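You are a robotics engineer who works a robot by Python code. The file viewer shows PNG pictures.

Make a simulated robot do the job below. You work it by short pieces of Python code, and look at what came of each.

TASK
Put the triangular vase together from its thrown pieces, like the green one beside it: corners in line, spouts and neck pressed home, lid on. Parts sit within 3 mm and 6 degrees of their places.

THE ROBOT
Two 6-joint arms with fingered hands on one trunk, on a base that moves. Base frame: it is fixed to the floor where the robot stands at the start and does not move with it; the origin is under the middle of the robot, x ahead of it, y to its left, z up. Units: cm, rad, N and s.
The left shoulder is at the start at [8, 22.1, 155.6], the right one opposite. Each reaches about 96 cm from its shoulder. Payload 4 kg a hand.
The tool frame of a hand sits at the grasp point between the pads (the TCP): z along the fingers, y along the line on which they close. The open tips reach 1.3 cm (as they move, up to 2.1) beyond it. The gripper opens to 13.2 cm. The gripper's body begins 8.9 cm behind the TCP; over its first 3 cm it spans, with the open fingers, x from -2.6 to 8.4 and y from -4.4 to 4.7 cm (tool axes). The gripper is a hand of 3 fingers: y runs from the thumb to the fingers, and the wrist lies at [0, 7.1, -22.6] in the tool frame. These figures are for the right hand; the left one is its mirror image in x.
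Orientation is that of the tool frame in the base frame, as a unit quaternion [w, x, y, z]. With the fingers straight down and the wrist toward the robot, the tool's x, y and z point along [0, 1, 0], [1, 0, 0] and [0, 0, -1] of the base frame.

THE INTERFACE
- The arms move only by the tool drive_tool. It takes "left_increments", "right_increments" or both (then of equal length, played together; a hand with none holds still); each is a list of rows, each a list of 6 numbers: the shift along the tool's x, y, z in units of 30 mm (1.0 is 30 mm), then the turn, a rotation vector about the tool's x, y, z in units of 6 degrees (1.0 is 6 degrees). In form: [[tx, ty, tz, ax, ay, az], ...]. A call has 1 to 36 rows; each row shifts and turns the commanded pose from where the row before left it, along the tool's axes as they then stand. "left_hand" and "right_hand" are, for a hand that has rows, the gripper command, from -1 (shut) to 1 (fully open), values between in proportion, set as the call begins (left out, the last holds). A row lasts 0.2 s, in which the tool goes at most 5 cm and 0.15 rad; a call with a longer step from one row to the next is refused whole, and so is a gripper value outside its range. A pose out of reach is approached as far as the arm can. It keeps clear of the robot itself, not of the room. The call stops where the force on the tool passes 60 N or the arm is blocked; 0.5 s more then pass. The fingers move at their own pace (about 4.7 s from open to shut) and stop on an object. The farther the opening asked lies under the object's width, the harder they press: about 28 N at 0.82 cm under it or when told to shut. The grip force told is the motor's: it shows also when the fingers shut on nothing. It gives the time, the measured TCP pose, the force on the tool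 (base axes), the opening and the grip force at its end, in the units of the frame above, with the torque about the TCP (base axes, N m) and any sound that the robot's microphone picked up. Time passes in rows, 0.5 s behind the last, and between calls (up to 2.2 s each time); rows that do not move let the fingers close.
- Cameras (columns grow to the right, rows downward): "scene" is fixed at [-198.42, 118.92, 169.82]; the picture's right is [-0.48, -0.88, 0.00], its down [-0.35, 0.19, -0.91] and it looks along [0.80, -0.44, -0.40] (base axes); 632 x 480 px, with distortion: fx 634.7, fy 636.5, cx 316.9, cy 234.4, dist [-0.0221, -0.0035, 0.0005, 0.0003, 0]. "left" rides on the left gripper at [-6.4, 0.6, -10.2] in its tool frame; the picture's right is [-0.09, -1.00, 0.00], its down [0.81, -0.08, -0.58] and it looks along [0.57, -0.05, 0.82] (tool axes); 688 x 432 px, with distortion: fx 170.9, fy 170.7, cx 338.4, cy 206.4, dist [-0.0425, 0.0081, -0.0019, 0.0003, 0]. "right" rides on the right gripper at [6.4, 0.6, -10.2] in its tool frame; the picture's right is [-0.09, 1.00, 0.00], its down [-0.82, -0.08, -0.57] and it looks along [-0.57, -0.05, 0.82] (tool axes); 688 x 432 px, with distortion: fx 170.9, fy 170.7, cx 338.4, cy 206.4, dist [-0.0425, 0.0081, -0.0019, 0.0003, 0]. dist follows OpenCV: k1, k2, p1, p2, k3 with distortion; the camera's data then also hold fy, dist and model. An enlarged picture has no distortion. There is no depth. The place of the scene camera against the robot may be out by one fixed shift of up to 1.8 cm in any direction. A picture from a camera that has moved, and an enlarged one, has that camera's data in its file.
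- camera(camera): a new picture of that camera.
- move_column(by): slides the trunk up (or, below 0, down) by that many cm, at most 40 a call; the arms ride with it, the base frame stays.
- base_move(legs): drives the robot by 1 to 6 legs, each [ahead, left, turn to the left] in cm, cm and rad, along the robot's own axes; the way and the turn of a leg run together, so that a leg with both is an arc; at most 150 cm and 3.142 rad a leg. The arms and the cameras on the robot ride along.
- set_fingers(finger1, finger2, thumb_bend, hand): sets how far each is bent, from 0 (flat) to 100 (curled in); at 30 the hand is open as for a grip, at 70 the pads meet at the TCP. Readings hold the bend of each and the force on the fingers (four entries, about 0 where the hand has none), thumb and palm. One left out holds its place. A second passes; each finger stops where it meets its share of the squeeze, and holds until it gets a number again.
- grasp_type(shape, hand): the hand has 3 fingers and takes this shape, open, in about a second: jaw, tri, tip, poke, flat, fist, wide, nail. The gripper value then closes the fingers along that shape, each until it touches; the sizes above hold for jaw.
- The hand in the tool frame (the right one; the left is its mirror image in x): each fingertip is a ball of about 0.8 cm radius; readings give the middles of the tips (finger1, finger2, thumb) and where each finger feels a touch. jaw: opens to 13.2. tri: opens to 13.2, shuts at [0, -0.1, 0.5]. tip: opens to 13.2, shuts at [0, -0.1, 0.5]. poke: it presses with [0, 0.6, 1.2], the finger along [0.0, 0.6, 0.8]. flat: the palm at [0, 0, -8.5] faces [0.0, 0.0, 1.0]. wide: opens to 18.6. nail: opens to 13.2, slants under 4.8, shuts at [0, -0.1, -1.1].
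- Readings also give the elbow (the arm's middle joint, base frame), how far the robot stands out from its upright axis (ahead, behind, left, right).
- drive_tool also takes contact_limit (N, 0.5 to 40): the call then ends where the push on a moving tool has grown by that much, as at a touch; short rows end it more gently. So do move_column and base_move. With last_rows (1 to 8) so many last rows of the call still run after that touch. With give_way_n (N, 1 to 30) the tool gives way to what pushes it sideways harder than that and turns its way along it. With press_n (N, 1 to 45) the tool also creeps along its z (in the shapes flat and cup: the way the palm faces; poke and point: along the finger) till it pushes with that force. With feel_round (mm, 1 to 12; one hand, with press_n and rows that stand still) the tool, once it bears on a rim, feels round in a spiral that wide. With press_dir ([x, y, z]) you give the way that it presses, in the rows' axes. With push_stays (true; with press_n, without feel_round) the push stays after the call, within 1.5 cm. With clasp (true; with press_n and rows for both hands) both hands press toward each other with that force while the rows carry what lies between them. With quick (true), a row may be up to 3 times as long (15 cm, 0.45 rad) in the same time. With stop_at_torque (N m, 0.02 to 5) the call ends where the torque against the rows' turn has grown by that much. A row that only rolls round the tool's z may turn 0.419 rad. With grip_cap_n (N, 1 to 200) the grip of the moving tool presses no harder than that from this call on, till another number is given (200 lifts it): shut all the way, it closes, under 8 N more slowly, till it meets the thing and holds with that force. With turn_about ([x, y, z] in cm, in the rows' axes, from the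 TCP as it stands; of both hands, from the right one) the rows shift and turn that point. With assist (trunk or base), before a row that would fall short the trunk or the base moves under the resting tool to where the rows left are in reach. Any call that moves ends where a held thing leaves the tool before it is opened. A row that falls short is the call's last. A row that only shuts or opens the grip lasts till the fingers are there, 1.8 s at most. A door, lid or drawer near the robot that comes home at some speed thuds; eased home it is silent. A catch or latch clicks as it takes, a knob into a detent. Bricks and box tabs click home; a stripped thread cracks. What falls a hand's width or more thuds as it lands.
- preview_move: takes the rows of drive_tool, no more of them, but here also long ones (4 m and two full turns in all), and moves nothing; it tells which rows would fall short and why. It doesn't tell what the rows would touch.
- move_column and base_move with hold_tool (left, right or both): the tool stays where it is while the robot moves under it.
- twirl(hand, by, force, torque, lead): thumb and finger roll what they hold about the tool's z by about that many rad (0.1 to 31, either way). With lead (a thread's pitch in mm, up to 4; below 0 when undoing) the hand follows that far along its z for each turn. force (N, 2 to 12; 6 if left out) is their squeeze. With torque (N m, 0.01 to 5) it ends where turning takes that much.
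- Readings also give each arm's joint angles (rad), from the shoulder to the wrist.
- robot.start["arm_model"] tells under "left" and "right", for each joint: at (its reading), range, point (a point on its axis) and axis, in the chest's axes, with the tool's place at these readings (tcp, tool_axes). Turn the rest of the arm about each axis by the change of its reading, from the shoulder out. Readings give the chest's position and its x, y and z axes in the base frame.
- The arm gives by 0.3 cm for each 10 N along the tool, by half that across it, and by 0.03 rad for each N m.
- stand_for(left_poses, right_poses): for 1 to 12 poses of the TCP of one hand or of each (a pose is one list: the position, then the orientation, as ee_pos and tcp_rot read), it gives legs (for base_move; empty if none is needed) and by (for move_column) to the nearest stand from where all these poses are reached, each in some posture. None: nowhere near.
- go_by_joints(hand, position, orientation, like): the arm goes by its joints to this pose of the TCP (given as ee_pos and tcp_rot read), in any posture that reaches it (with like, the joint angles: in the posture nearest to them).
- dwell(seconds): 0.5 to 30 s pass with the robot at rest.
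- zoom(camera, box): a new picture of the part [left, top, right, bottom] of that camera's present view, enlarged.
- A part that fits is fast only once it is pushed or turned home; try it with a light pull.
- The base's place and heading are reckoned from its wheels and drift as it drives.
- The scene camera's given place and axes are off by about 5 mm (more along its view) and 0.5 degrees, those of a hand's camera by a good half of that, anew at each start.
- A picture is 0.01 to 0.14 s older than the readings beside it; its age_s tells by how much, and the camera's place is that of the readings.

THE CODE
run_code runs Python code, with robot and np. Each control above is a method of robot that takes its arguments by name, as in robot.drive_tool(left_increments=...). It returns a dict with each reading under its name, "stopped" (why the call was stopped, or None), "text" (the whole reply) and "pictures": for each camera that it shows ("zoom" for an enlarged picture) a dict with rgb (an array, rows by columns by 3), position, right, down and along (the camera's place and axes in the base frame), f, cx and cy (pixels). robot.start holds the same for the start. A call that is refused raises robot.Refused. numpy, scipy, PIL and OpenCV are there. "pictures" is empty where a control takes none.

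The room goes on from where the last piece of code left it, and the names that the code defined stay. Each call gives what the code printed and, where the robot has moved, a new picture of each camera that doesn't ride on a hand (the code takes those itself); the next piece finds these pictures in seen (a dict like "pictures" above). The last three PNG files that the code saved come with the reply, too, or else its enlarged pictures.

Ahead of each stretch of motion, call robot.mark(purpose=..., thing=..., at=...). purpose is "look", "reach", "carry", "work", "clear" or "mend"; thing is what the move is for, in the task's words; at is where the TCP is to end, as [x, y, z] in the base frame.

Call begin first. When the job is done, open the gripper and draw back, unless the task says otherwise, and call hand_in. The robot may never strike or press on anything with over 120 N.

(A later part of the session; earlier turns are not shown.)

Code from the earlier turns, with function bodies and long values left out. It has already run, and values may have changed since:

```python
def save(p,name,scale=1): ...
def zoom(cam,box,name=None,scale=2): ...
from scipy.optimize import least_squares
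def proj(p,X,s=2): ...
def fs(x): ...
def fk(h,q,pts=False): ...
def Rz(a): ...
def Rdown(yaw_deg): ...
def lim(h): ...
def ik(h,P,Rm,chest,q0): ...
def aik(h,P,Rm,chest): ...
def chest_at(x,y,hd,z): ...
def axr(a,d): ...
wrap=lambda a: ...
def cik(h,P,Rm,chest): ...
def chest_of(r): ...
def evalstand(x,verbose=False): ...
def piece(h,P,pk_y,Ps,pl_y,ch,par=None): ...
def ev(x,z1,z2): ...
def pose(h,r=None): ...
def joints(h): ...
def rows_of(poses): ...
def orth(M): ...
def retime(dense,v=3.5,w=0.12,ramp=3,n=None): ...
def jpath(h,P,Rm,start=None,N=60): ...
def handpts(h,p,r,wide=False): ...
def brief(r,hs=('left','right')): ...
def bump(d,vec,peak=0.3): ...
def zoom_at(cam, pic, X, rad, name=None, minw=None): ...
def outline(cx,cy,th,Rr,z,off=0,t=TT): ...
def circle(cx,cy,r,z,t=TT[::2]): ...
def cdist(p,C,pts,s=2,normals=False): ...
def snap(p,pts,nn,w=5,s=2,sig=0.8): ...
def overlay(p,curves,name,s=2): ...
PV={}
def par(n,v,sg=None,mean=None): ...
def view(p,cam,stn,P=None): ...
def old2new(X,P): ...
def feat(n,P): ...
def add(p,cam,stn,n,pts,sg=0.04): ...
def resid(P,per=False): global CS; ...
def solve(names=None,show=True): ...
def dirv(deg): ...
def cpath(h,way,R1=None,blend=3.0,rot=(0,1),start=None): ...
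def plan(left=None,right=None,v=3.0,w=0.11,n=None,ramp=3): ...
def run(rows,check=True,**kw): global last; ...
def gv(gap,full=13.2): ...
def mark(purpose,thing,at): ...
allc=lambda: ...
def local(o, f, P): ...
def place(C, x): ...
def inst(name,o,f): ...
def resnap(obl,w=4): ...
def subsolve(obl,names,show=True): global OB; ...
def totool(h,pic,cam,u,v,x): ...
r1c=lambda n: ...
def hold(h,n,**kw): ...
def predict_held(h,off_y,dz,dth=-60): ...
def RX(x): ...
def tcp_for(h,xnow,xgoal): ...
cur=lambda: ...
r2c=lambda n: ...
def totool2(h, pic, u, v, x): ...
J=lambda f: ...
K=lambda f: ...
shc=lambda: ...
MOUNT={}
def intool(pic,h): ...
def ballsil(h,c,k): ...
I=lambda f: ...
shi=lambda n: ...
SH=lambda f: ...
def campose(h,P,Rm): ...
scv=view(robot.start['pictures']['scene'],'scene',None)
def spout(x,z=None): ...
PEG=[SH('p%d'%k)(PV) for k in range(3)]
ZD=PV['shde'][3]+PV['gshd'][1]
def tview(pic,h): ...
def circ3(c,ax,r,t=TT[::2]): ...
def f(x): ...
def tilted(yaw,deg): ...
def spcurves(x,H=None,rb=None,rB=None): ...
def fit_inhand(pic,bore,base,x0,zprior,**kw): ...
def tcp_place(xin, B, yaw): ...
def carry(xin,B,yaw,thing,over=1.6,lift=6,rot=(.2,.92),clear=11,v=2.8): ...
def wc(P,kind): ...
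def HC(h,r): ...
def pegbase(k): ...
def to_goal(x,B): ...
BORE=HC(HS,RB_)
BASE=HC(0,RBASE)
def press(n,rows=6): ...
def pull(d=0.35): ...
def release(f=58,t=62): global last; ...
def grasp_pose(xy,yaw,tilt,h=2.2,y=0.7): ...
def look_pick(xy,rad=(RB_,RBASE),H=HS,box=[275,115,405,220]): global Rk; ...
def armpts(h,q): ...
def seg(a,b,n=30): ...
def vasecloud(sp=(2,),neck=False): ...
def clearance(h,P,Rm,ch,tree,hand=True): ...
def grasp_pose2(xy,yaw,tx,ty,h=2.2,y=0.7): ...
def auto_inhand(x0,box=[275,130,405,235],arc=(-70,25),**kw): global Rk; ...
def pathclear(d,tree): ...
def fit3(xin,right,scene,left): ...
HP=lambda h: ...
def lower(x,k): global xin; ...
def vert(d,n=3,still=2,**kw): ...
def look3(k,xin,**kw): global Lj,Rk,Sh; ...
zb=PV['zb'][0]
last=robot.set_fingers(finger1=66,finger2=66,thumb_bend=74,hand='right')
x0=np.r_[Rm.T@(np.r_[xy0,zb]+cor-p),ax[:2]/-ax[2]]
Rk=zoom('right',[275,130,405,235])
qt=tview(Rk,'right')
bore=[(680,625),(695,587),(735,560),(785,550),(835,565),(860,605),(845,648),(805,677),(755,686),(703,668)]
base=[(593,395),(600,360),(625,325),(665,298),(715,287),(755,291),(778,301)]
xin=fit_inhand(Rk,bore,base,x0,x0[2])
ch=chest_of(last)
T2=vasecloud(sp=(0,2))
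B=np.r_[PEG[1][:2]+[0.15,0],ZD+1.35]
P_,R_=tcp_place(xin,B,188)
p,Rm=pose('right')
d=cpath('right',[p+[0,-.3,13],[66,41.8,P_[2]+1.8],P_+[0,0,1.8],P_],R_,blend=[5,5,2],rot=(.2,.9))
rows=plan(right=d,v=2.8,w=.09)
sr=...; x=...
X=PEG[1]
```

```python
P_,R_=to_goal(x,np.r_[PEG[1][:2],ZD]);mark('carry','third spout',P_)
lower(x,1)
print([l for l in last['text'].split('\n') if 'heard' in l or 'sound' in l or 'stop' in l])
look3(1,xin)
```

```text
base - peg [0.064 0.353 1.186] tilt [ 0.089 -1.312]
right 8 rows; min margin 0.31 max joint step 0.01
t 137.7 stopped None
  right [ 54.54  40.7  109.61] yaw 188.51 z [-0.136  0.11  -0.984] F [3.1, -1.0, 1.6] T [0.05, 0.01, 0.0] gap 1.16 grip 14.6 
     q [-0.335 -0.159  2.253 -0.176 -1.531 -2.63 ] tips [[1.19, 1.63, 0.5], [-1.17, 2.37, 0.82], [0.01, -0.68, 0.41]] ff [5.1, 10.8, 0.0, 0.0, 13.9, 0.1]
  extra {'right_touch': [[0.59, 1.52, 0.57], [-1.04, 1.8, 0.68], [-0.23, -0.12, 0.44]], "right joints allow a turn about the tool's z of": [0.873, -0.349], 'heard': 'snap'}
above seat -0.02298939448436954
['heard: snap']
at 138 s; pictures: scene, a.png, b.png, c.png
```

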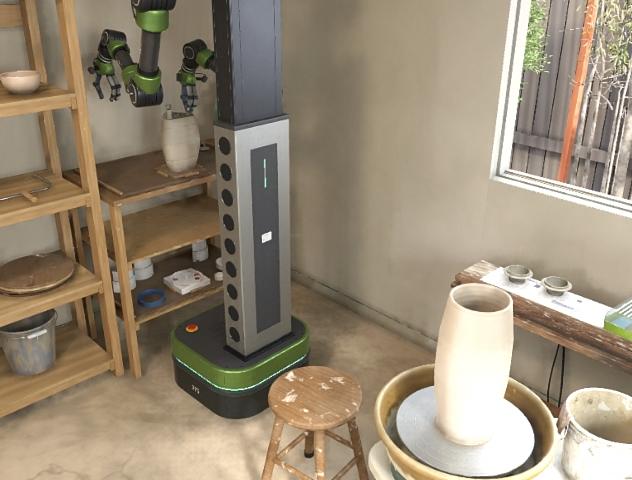

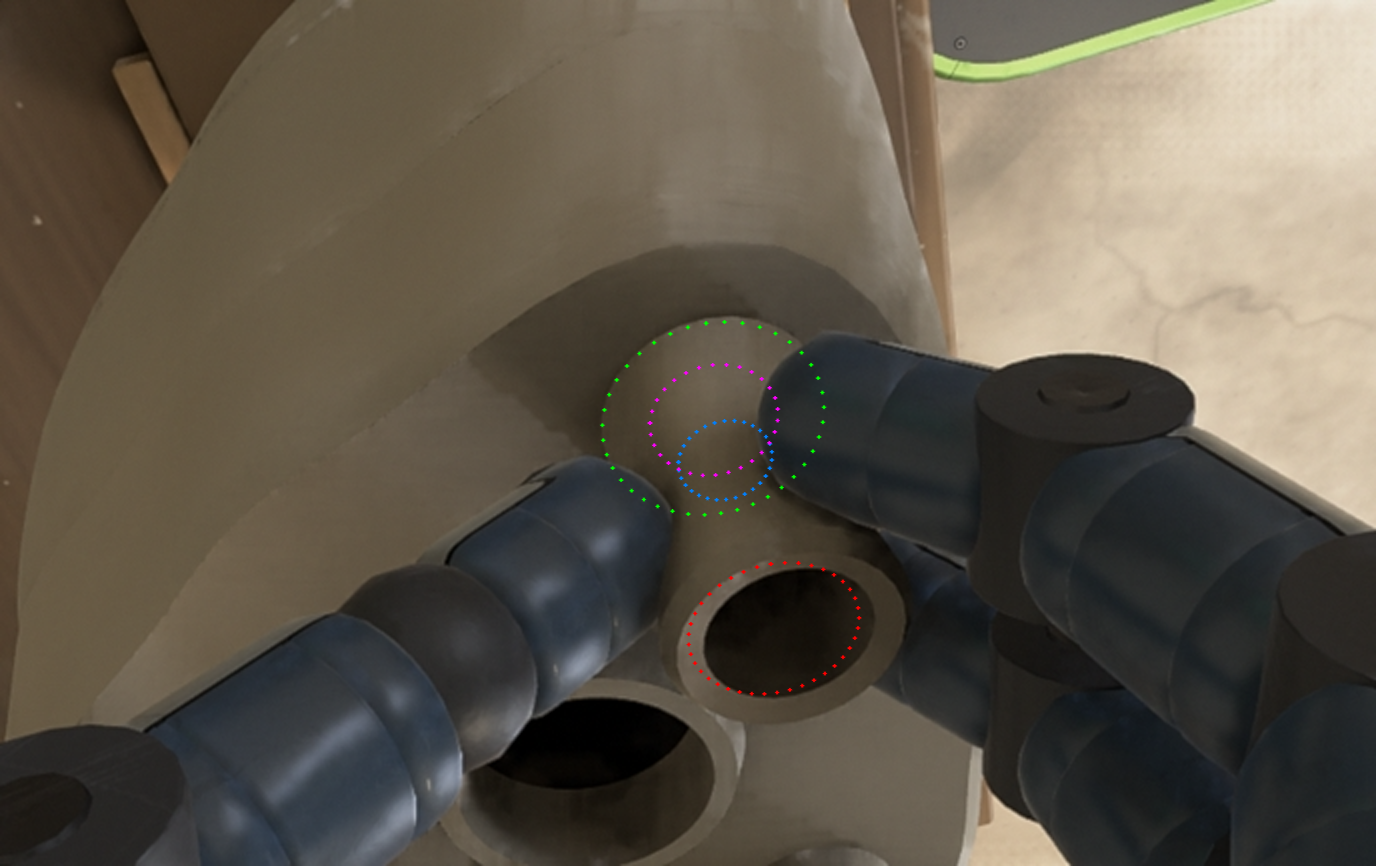

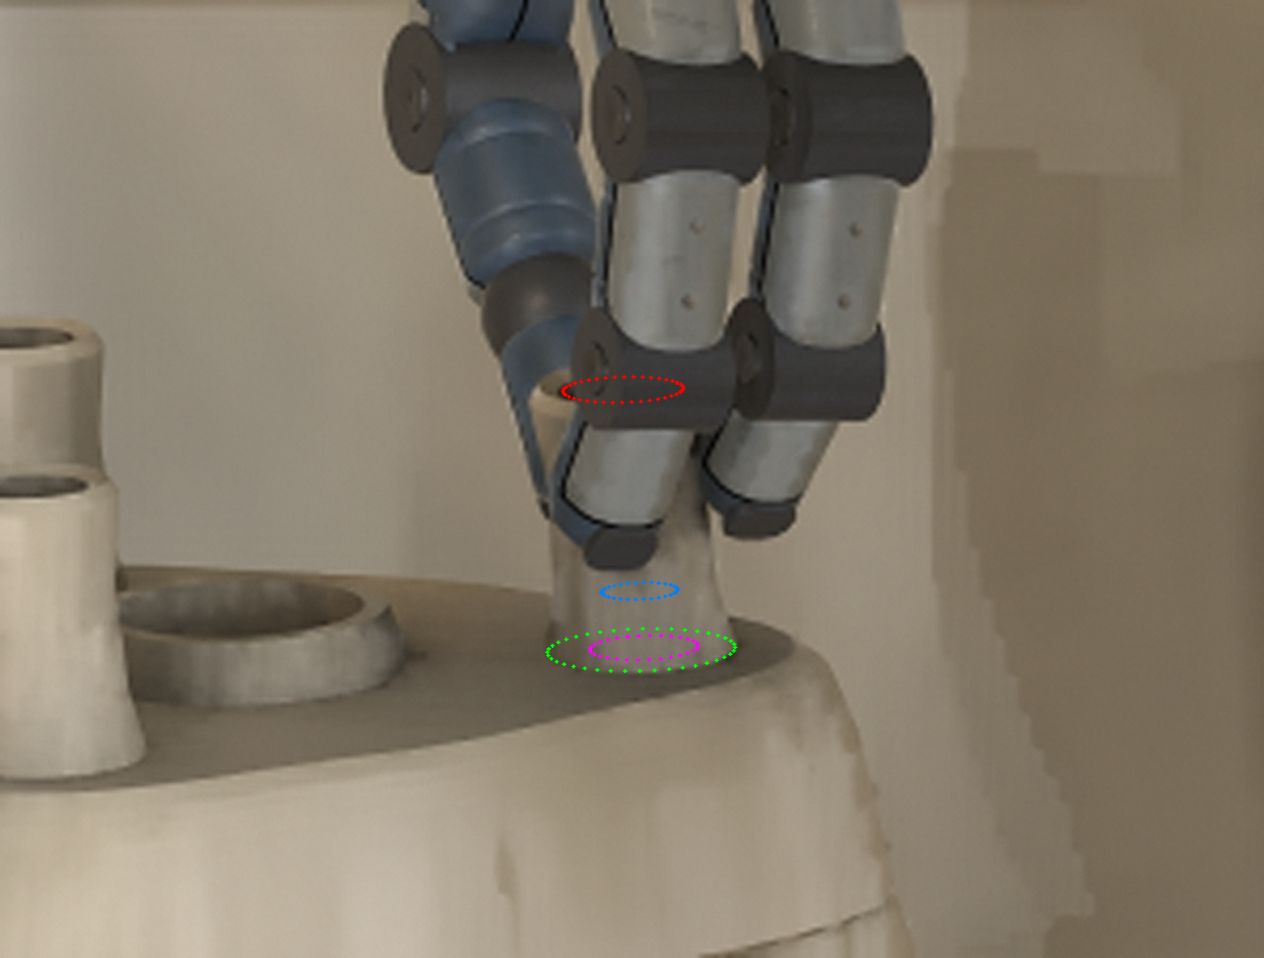

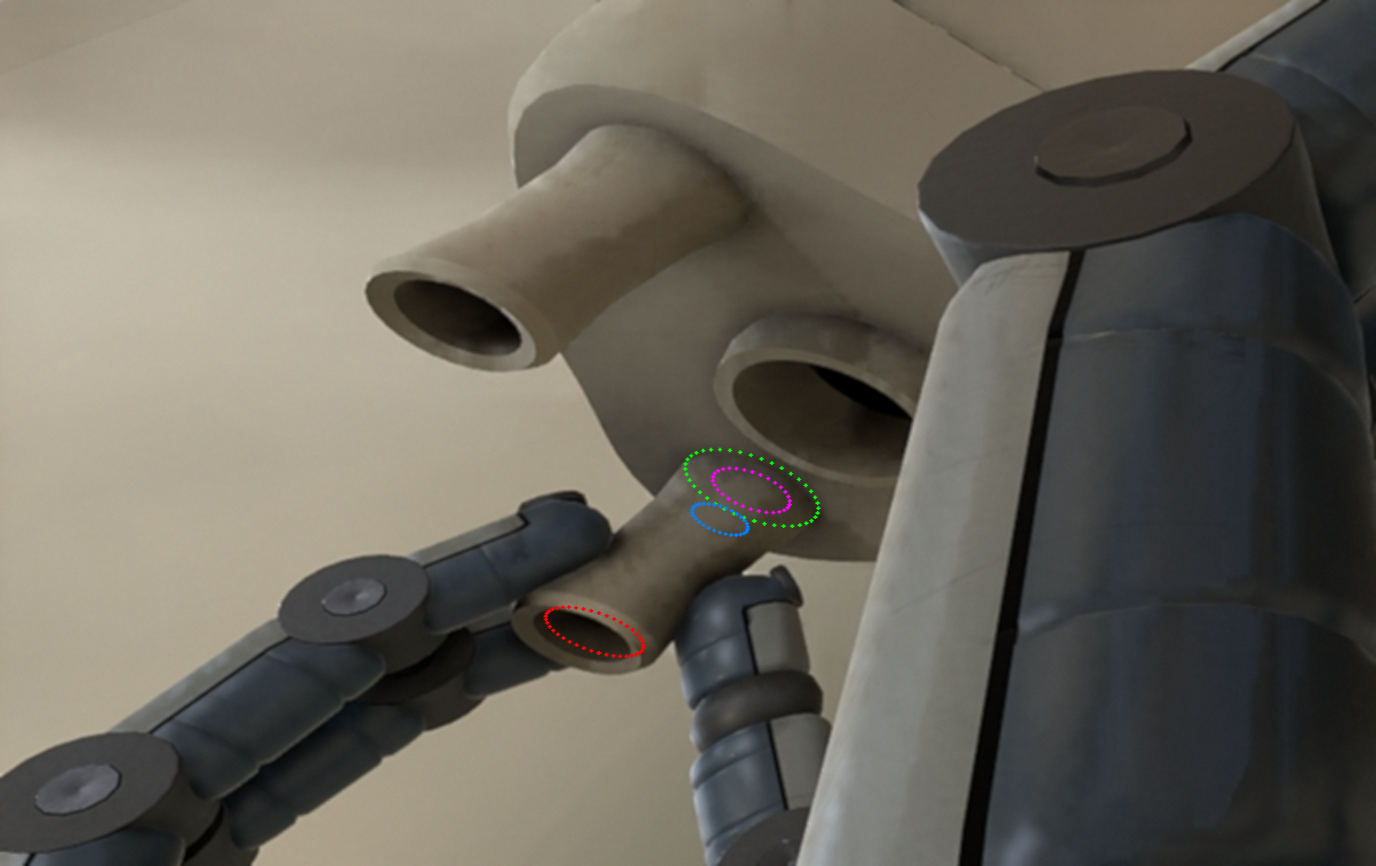

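```python
def shift(dv,n=3,still=2,**kw):
    p,Rm=pose('right');u=Rm.T@np.array(dv,float)
    return run({'right_increments':[[float(v) for v in np.r_[u/n/3,0,0,0]]]*n+[[0.0]*6]*still},check=False,**kw)
p,Rm=pose('right');mark('work','third spout',p+[0.1,0,-.3])
_=shift([0.12,-0.03,-0.33])
```

```text
t 138.8 stopped None
  right [ 54.66  40.81 109.57] yaw 188.53 z [-0.139  0.113 -0.984] F [0.8, -1.9, 8.3] T [0.0, 0.12, 0.0] gap 1.15 grip 16.0 
     q [-0.33  -0.157  2.25  -0.171 -1.527 -2.634] tips [[1.19, 1.63, 0.5], [-1.17, 2.37, 0.82], [0.01, -0.68, 0.41]] ff [5.9, 11.2, 0.1, 0.0, 14.2, 0.0]
  extra {'left_mean force': [-0.07, 0.29, -0.16], 'right_mean force': [1.57, -0.38, 7.61], 'right_touch': [[0.64, 1.47, 0.62], [-0.96, 1.8, 0.71], [-0.14, -0.13, 0.48]], "right joints allow a turn about the tool's z of": [0.873, -0.349]}
at 139 s; pictures: scene
```

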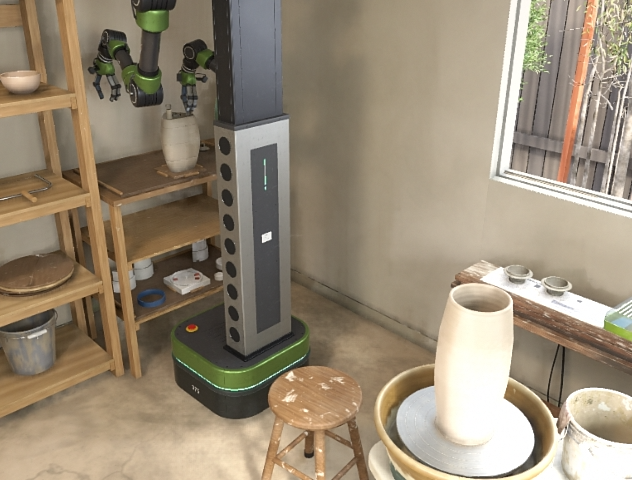

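```python
p,Rm=pose('right');mark('work','third spout',p+[0,0,.1])
_=shift([0.08,0,0.58],still=3)
u=proj(scv,SH('c')(PV)+[0,0,0],1)[0];w=26
_=zoom('scene',[u[0]-w,u[1]-.6*w,u[0]+w,u[1]+.9*w],'b.png')
```

```text
t 140.1 stopped None
  right [ 54.68  40.57 109.78] yaw 188.40 z [-0.14   0.1   -0.985] F [0.1, -0.3, -1.5] T [0.01, -0.01, -0.02] gap 1.16 grip 14.0 
     q [-0.337 -0.154  2.253 -0.185 -1.541 -2.634] tips [[1.19, 1.63, 0.5], [-1.17, 2.37, 0.82], [0.01, -0.68, 0.41]] ff [5.3, 10.7, 0.1, 0.0, 12.1, 0.0]
  extra {'left_mean force': [-0.02, -0.33, -0.19], 'right_mean force': [0.6, 0.27, -2.11], 'right_touch': [[0.6, 1.61, 0.61], [-1.05, 1.75, 0.75], [-0.19, -0.08, 0.51]], "right joints allow a turn about the tool's z of": [0.873, -0.349]}
at 140 s; pictures: scene, b.png
```

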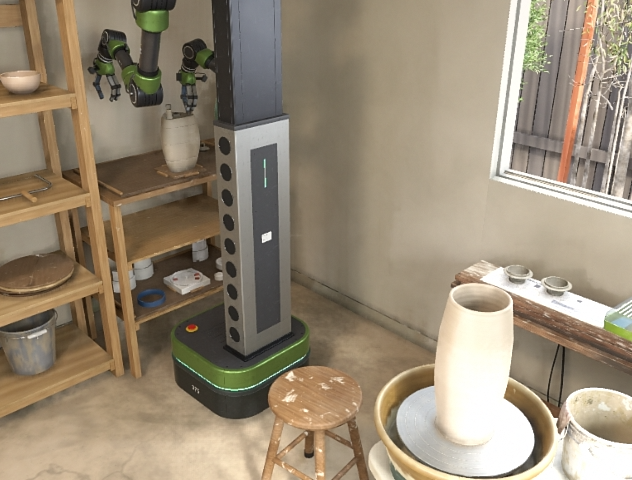

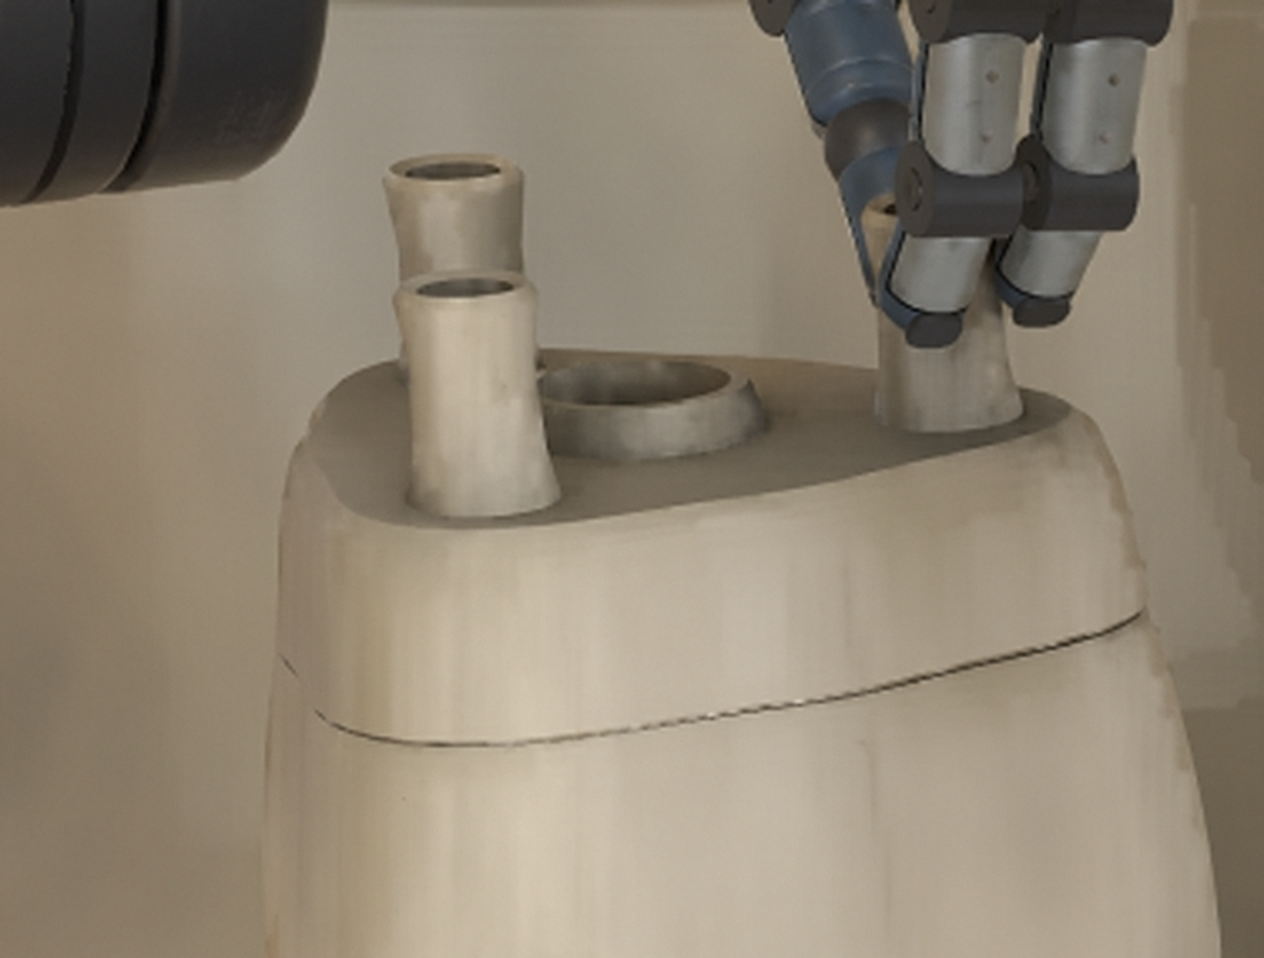

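```python
p,Rm=pose('right');mark('clear','third spout',p+[0,0,4])
print(release(56,58))
T2=vasecloud(sp=(0,1,2));ch=chest_of(last)
print(PV['neck'],PV['rneck'])
N=PV['neck'][:2].copy();HN=5.35
for yaw in (165,170,175,180):
    Pn,Rn=grasp_pose2(N,yaw,0,0,h=4.45,y=0.1);print(yaw,Pn,clearance('right',Pn,Rn,ch,T2),cik('right',Pn,Rn,ch)[0])
Pn,Rn=grasp_pose2(N,175,0,0,h=4.45,y=0.1);p,Rm=pose('right')
d=cpath('right',[p+[0,0,4.5],np.r_[Pn[:2]+[-2,0],p[2]+2],Pn+[0,0,8],Pn+[0,0,3.6]],Rn,blend=[3,9,3],rot=(.12,.85))
print(pathclear(d,T2));rows=plan(right=d,v=3.0,w=.09)
cam=robot.camera(camera='right')['pictures']['right'];save(cam,'a.png',2)
```

```text
t 141.1 stopped None
  right [ 54.69  40.72 109.86] yaw 188.49 z [-0.14   0.1   -0.985] F [0.0, 0.0, -0.5] T [0.0, -0.01, 0.0] gap 4.83 grip 0.0 
     q [-0.337 -0.152  2.253 -0.185 -1.541 -2.635] tips [[1.2, 3.22, 0.51], [-1.25, 3.09, 0.65], [-0.01, -3.12, 0.47]] ff [0.0, 0.0, 0.0, 0.1, 0.1, 0.0]
  extra {'left_mean force': [-0.14, 0.11, -0.07], 'right_mean force': [0.22, -0.34, -0.74]}
True
[76.671 37.79 ] [2.348]
165 [76.767 37.764 88.334] (np.float64(3.877520475822619), np.float64(0.694608734945055)) [-0.13   0.305  1.045 -0.578 -0.871 -2.166]
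170 [76.769 37.773 88.334] (np.float64(4.126726498138954), np.float64(0.7127980610970849)) [-0.119  0.293  1.063 -0.524 -0.826 -2.278]
175 [76.77  37.781 88.334] (np.float64(4.425231311617765), np.float64(0.6033443430781178)) [-0.108  0.282  1.078 -0.462 -0.785 -2.399]
180 [76.771 37.79  88.334] (np.float64(4.7528304249821485), np.float64(0.47378280112944937)) [-0.097  0.273  1.091 -0.389 -0.748 -2.528]
5.72
right 17 rows; min margin 0.24 max joint step 0.10
at 141 s; pictures: scene, a.png
```

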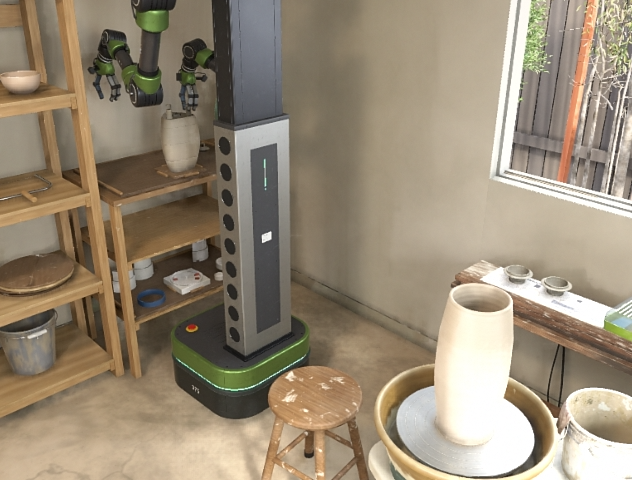

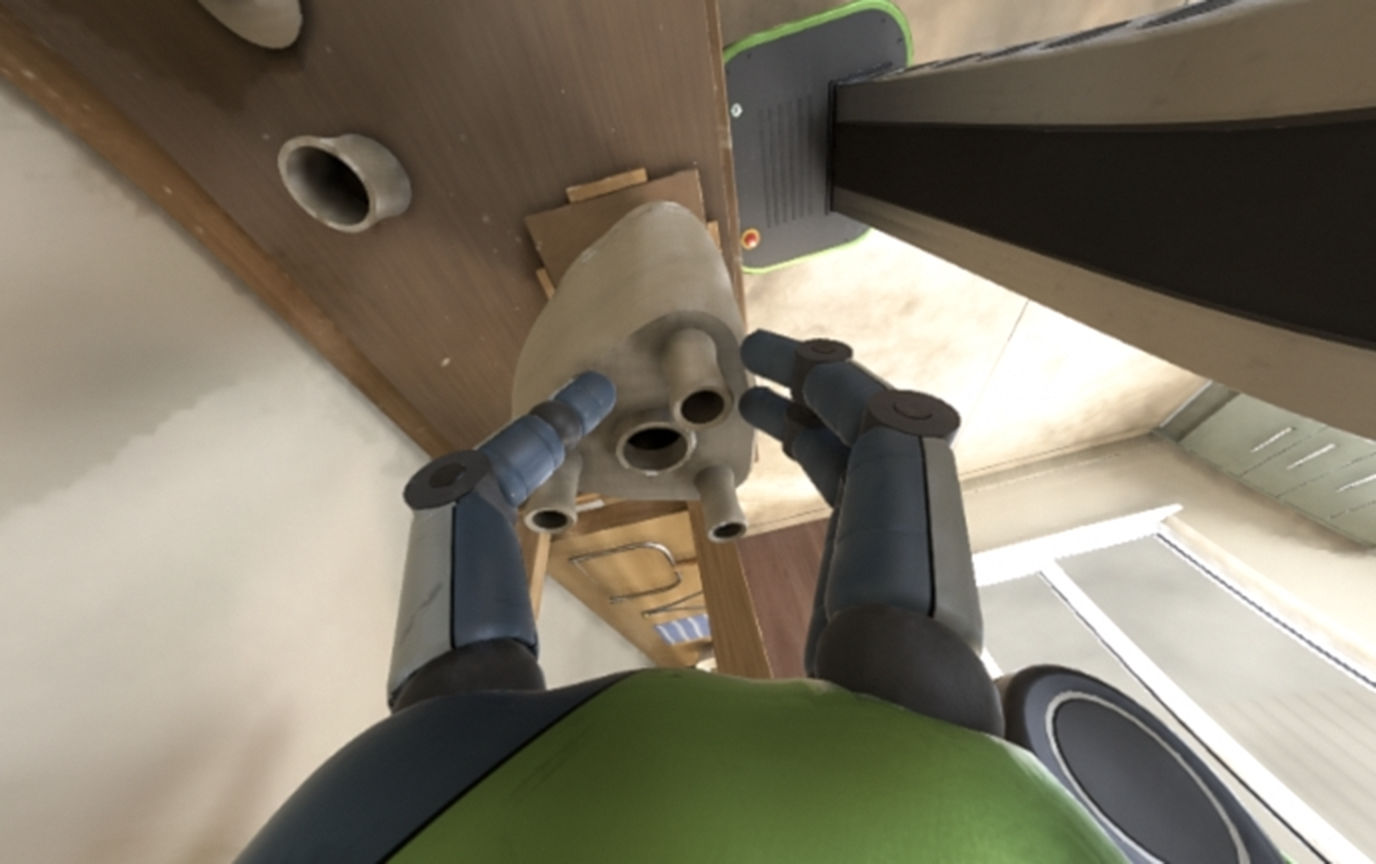

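```python
d=cpath('right',[p+[0,0,5.2],np.r_[Pn[:2]+[-2,0],p[2]+2.5],Pn+[0,0,8],Pn+[0,0,3.6]],Rn,blend=[3,9,3],rot=(.12,.85))
tips=np.array([[1.2,3.2,.6],[-1.2,3.1,.6],[0,-3.1,.5],[1.2,5,.6],[-1.2,5,.6],[0,-5,.5]])
print(min(T2.query(tips@R.T+P)[0].min() for P,R in d),pathclear(d,T2))
rows=plan(right=d,v=3.0,w=.09)
mark('reach','neck',Pn)
run(rows,right_hand=gv(8.4,18.6))
p,Rm=pose('right')
Rk=zoom('right',[240,95,440,255]);q=view(Rk,'right',None)
overlay(q,[circle(*N,2.348,zb+HN)[::3],circle(*N,2.93,zb)[::3]],'a.png')
```

```text
0.9721572904654623 5.73
right 18 rows; min margin 0.24 max joint step 0.09
t 145.1 stopped None
  right [76.84 37.73 91.99] yaw 174.89 z [-0.003  0.    -1.   ] F [0.2, 0.8, 0.7] T [0.02, -0.01, 0.01] gap 8.38 grip 0.0 
     q [-0.105  0.239  1.257 -0.408 -0.904 -2.477] tips [[1.19, 4.99, 0.5], [-1.22, 4.99, 0.5], [0.02, -5.04, 0.43]] ff [0.1, 0.0, 0.0, 0.1, 0.0, 0.0]
  extra {"right joints allow a turn about the tool's z of": [2.094, -0.349]}
at 145 s; pictures: scene, a.png
```

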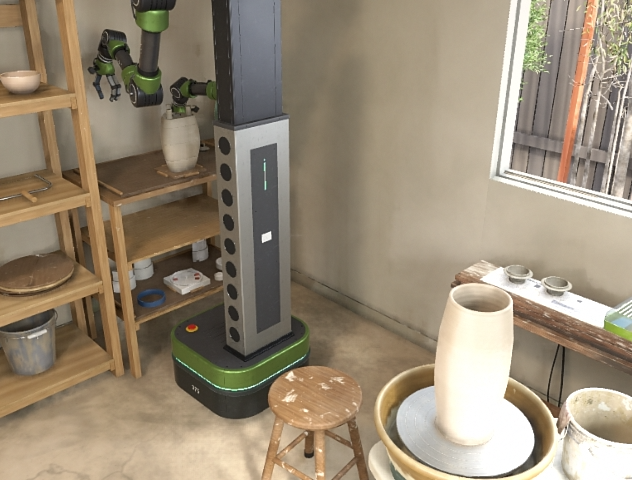

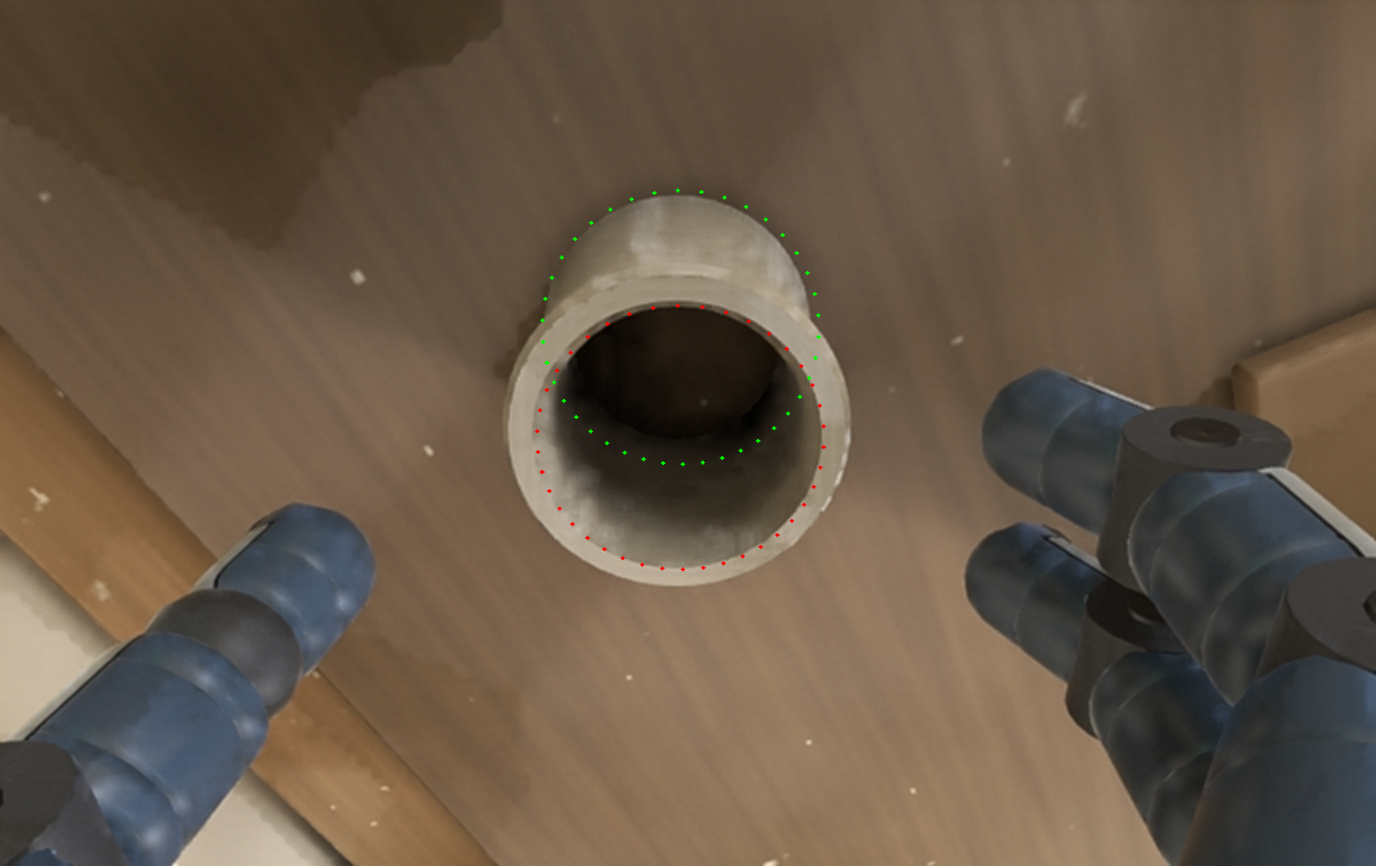

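```python
bore=np.array([(533,430),(548,370),(600,320),(680,301),(750,318),(805,368),(823,435),(803,505),(750,552),(680,566),(605,548),(552,497)],float)
base=np.array([(548,300),(562,260),(600,217),(640,199),(680,195),(730,206),(775,240),(803,290)],float)
s=np.r_[N,2.35,2.8]
for it in range(3):
    f=lambda s:np.r_[cdist(q,circle(s[0],s[1],s[2],zb+HN),bore),cdist(q,circle(s[0],s[1],s[3],zb),base)]
    r=least_squares(f,s,loss='soft_l1',f_scale=.02);s=r.x
    bore=snap(Rk,bore,cdist(q,circle(s[0],s[1],s[2],zb+HN),bore,normals=True),w=3)[0];base=snap(Rk,base,cdist(q,circle(s[0],s[1],s[3],zb),base,normals=True),w=3)[0]
print(s,np.abs(r.fun).max());N0=s[:2].copy();NK=dict(H=HN,rb=s[2],rB=s[3]);Rk1,bore1,base1=Rk,bore,base
cor=p+Rm@MOUNT['right']['position']-Rk['position'];print(cor)
Pn,Rn=grasp_pose2(N0+cor[:2],175,0,0,h=4.3,y=0.1);print(Pn-p)
assert np.abs((Pn-p)[:2]).max()<.4
mark('reach','neck',Pn)
run(plan(right=cpath('right',[Pn+[0,0,2.2],Pn],Rn,blend=.6),v=1.0,ramp=2),contact_limit=5,right_hand=gv(7.2,18.6))
p,Rm=pose('right')
Rk=zoom('right',[250,115,430,255]);q=view(Rk,'right',None)
overlay(q,[circle(*N0,NK['rb'],zb+HN)[::3],circle(*N0,NK['rB'],zb)[::3]],'a.png')
cor=p+Rm@MOUNT['right']['position']-Rk['position'];print(cor,Rm.T@(np.r_[N0,zb]+cor-p))
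```

```text
[76.721 37.734  2.367  2.801] 0.050643461672068145
[-0.011 -0.112  0.072]
[-0.031 -0.117 -3.806]
right 6 rows; min margin 0.53 max joint step 0.04
t 147.2 stopped None
  right [76.64 37.57 88.22] yaw 174.89 z [-0.004  0.002 -1.   ] F [-0.3, 0.2, -0.4] T [-0.03, 0.0, -0.02] gap 7.2 grip 0.1 
     q [-0.105  0.267  1.103 -0.456 -0.791 -2.405] tips [[1.17, 4.46, 0.47], [-1.18, 4.39, 0.49], [-0.05, -4.57, 0.38]] ff [0.0, 0.1, 0.1, 0.0, 0.0, 0.0]
  extra {"right joints allow a turn about the tool's z of": [1.396, -0.349]}
[-0.117 -0.217  0.015] [0.062 0.011 4.821]
at 147 s; pictures: scene, a.png
```

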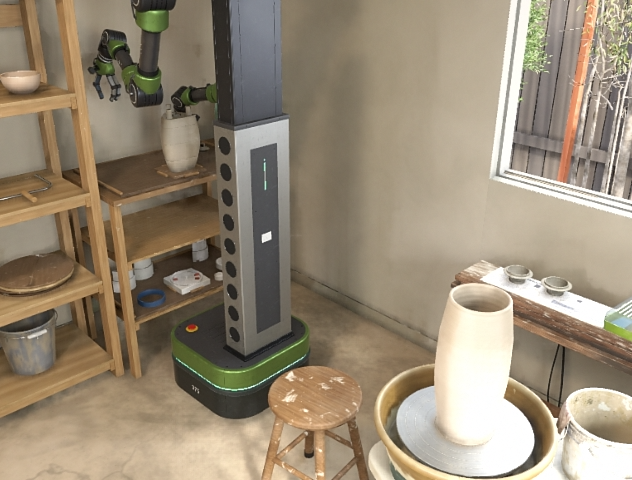

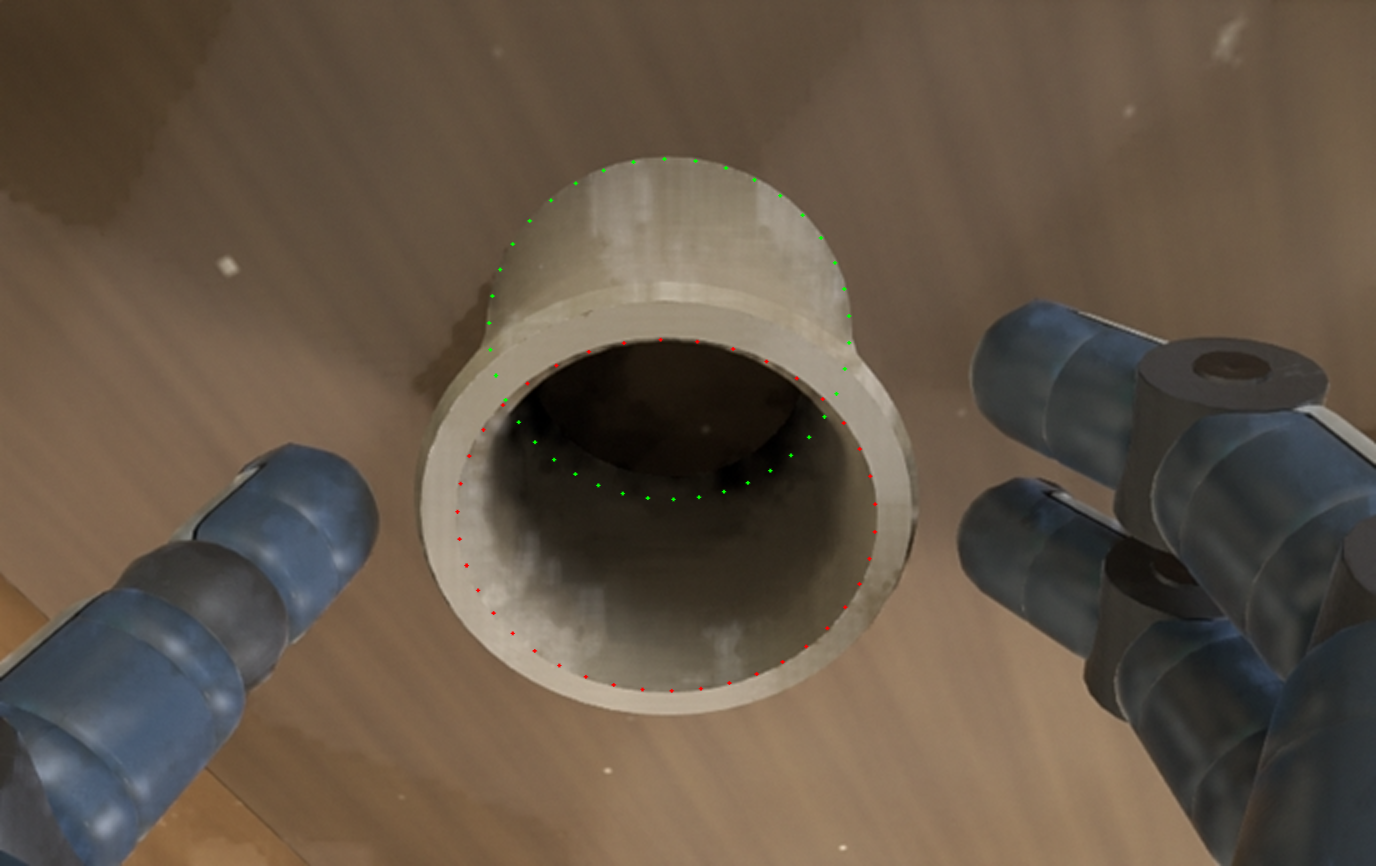

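```python
hold('right',4,right_hand=gv(4.0,18.6),grip_cap_n=20)
p,Rm=pose('right');ax=Rm.T@[0,0,1.]
Rk=zoom('right',[250,115,430,255]);qt=tview(Rk,'right');cor=p+Rm@MOUNT['right']['position']-Rk['position']
x0=np.r_[Rm.T@(np.r_[N0,zb]+cor-p),ax[:2]/-ax[2]];print(x0,np.degrees(x0[3:]))
overlay(qt,[c[::3] for c in spcurves(x0,**NK)[:2]],'a.png')
```

```text
t 148.7 stopped None
  right [76.66 37.57 88.2 ] yaw 174.89 z [-0.003  0.    -1.   ] F [-0.2, 0.1, 0.0] T [0.04, 0.01, -0.01] gap 4.87 grip 20.1 
     q [-0.105  0.267  1.103 -0.456 -0.789 -2.405] tips [[1.21, 3.19, 0.56], [-1.2, 3.27, 0.53], [-0.02, -3.08, 0.31]] ff [9.3, 10.3, 0.0, 0.1, 19.3, 0.0]
  extra {'left_mean force': [-0.15, -0.09, -0.04], 'right_mean force': [0.0, -0.08, -0.02], 'right_touch': [[0.92, 2.66, 0.53], [-0.98, 2.78, 0.52], [-0.09, -2.61, 0.31]], "right joints allow a turn about the tool's z of": [1.396, -0.349]}
[0.043 0.043 4.804 0.    0.003] [0.007 0.162]
at 149 s; pictures: scene, a.png
```

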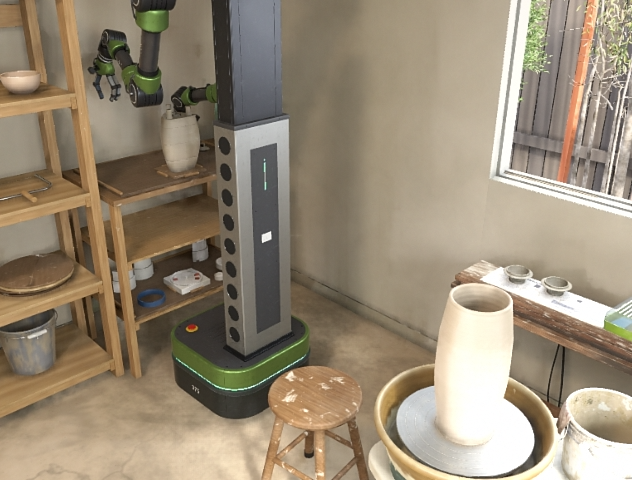

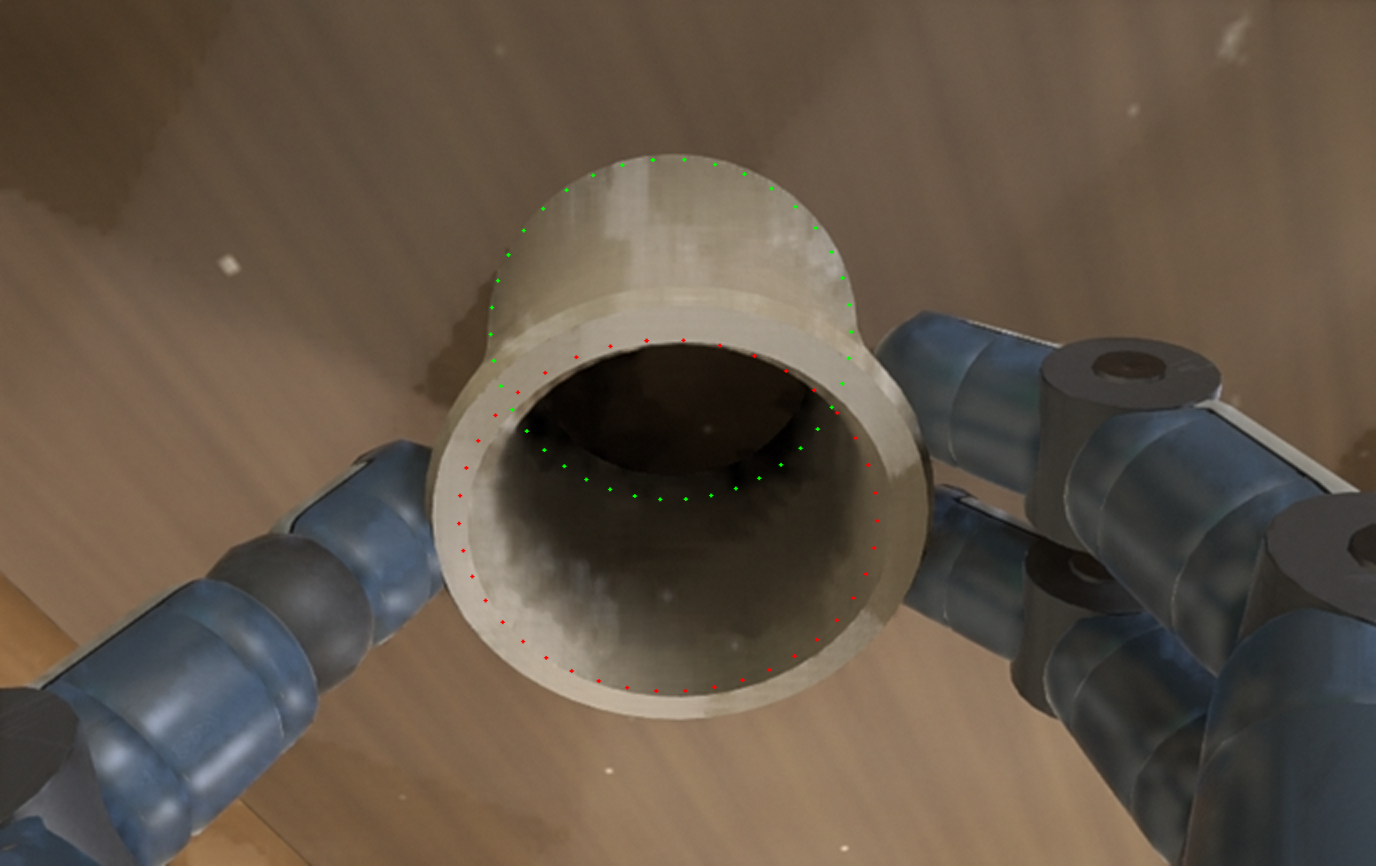

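```python
bore=[(467,520),(485,450),(550,380),(620,349),(680,342),(760,358),(840,412),(888,510),(872,590),(800,668),(680,696),(570,672),(490,595)]
base=[(493,295),(515,240),(560,192),(620,162),(675,154),(740,166),(800,205),(843,270)]
xin=fit_inhand(Rk,bore,base,x0,x0[2]-.03,**NK)
CC=SH('c')(PV);print(CC)
B=np.r_[CC[:2]+[0.1,0],ZD+1.5]
P_,R_=tcp_place(xin,B,173);p,Rm=pose('right')
top=P_[2]+4.6
d=cpath('right',[p+[0,0,14],[69,40.7,top],np.r_[P_[:2],top],P_],R_,blend=[6,6,2.2],rot=(.2,.85))
ch=chest_of(last)
pc=min(T2.query(spcurves(xin,**NK)[1][::4]@R.T+P)[0].min() for P,R in d)
print('arm clear',pathclear(d,T2),'part clear',pc)
rows=plan(right=d,v=2.6,w=.09,ramp=4)
assert pc>.8 and np.abs(xin[3:]).max()<.06
mark('carry','neck',P_)
run(rows)
look3(3,xin,**NK)
```

```text
in hand [ 0.154  0.083  4.613 -0.013  0.022] tilt deg [-0.718  1.266] res 20.648854067089882
[ 54.883  45.973 107.686]
arm clear 4.46 part clear 1.0631257864448664
right 23 rows; min margin 0.16 max joint step 0.09
t 153.8 stopped None
  right [ 55.14  46.   112.94] yaw 173.52 z [-0.012  0.016 -1.   ] F [-0.1, 0.5, -0.6] T [0.0, -0.01, 0.02] gap 4.83 grip 19.9 
     q [-0.595  0.005  2.178 -0.572 -1.74  -2.34 ] tips [[1.21, 3.13, 0.54], [-1.13, 3.24, 0.45], [0.04, -3.24, 0.34]] ff [9.3, 10.2, 0.1, 0.1, 19.1, 0.0]
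  extra {'right_touch': [[0.85, 2.75, 0.5], [-0.91, 2.57, 0.5], [-0.09, -2.64, 0.31]], "right joints allow a turn about the tool's z of": [0.349, -0.698]}
at 154 s; pictures: scene, a.png, b.png, c.png
```

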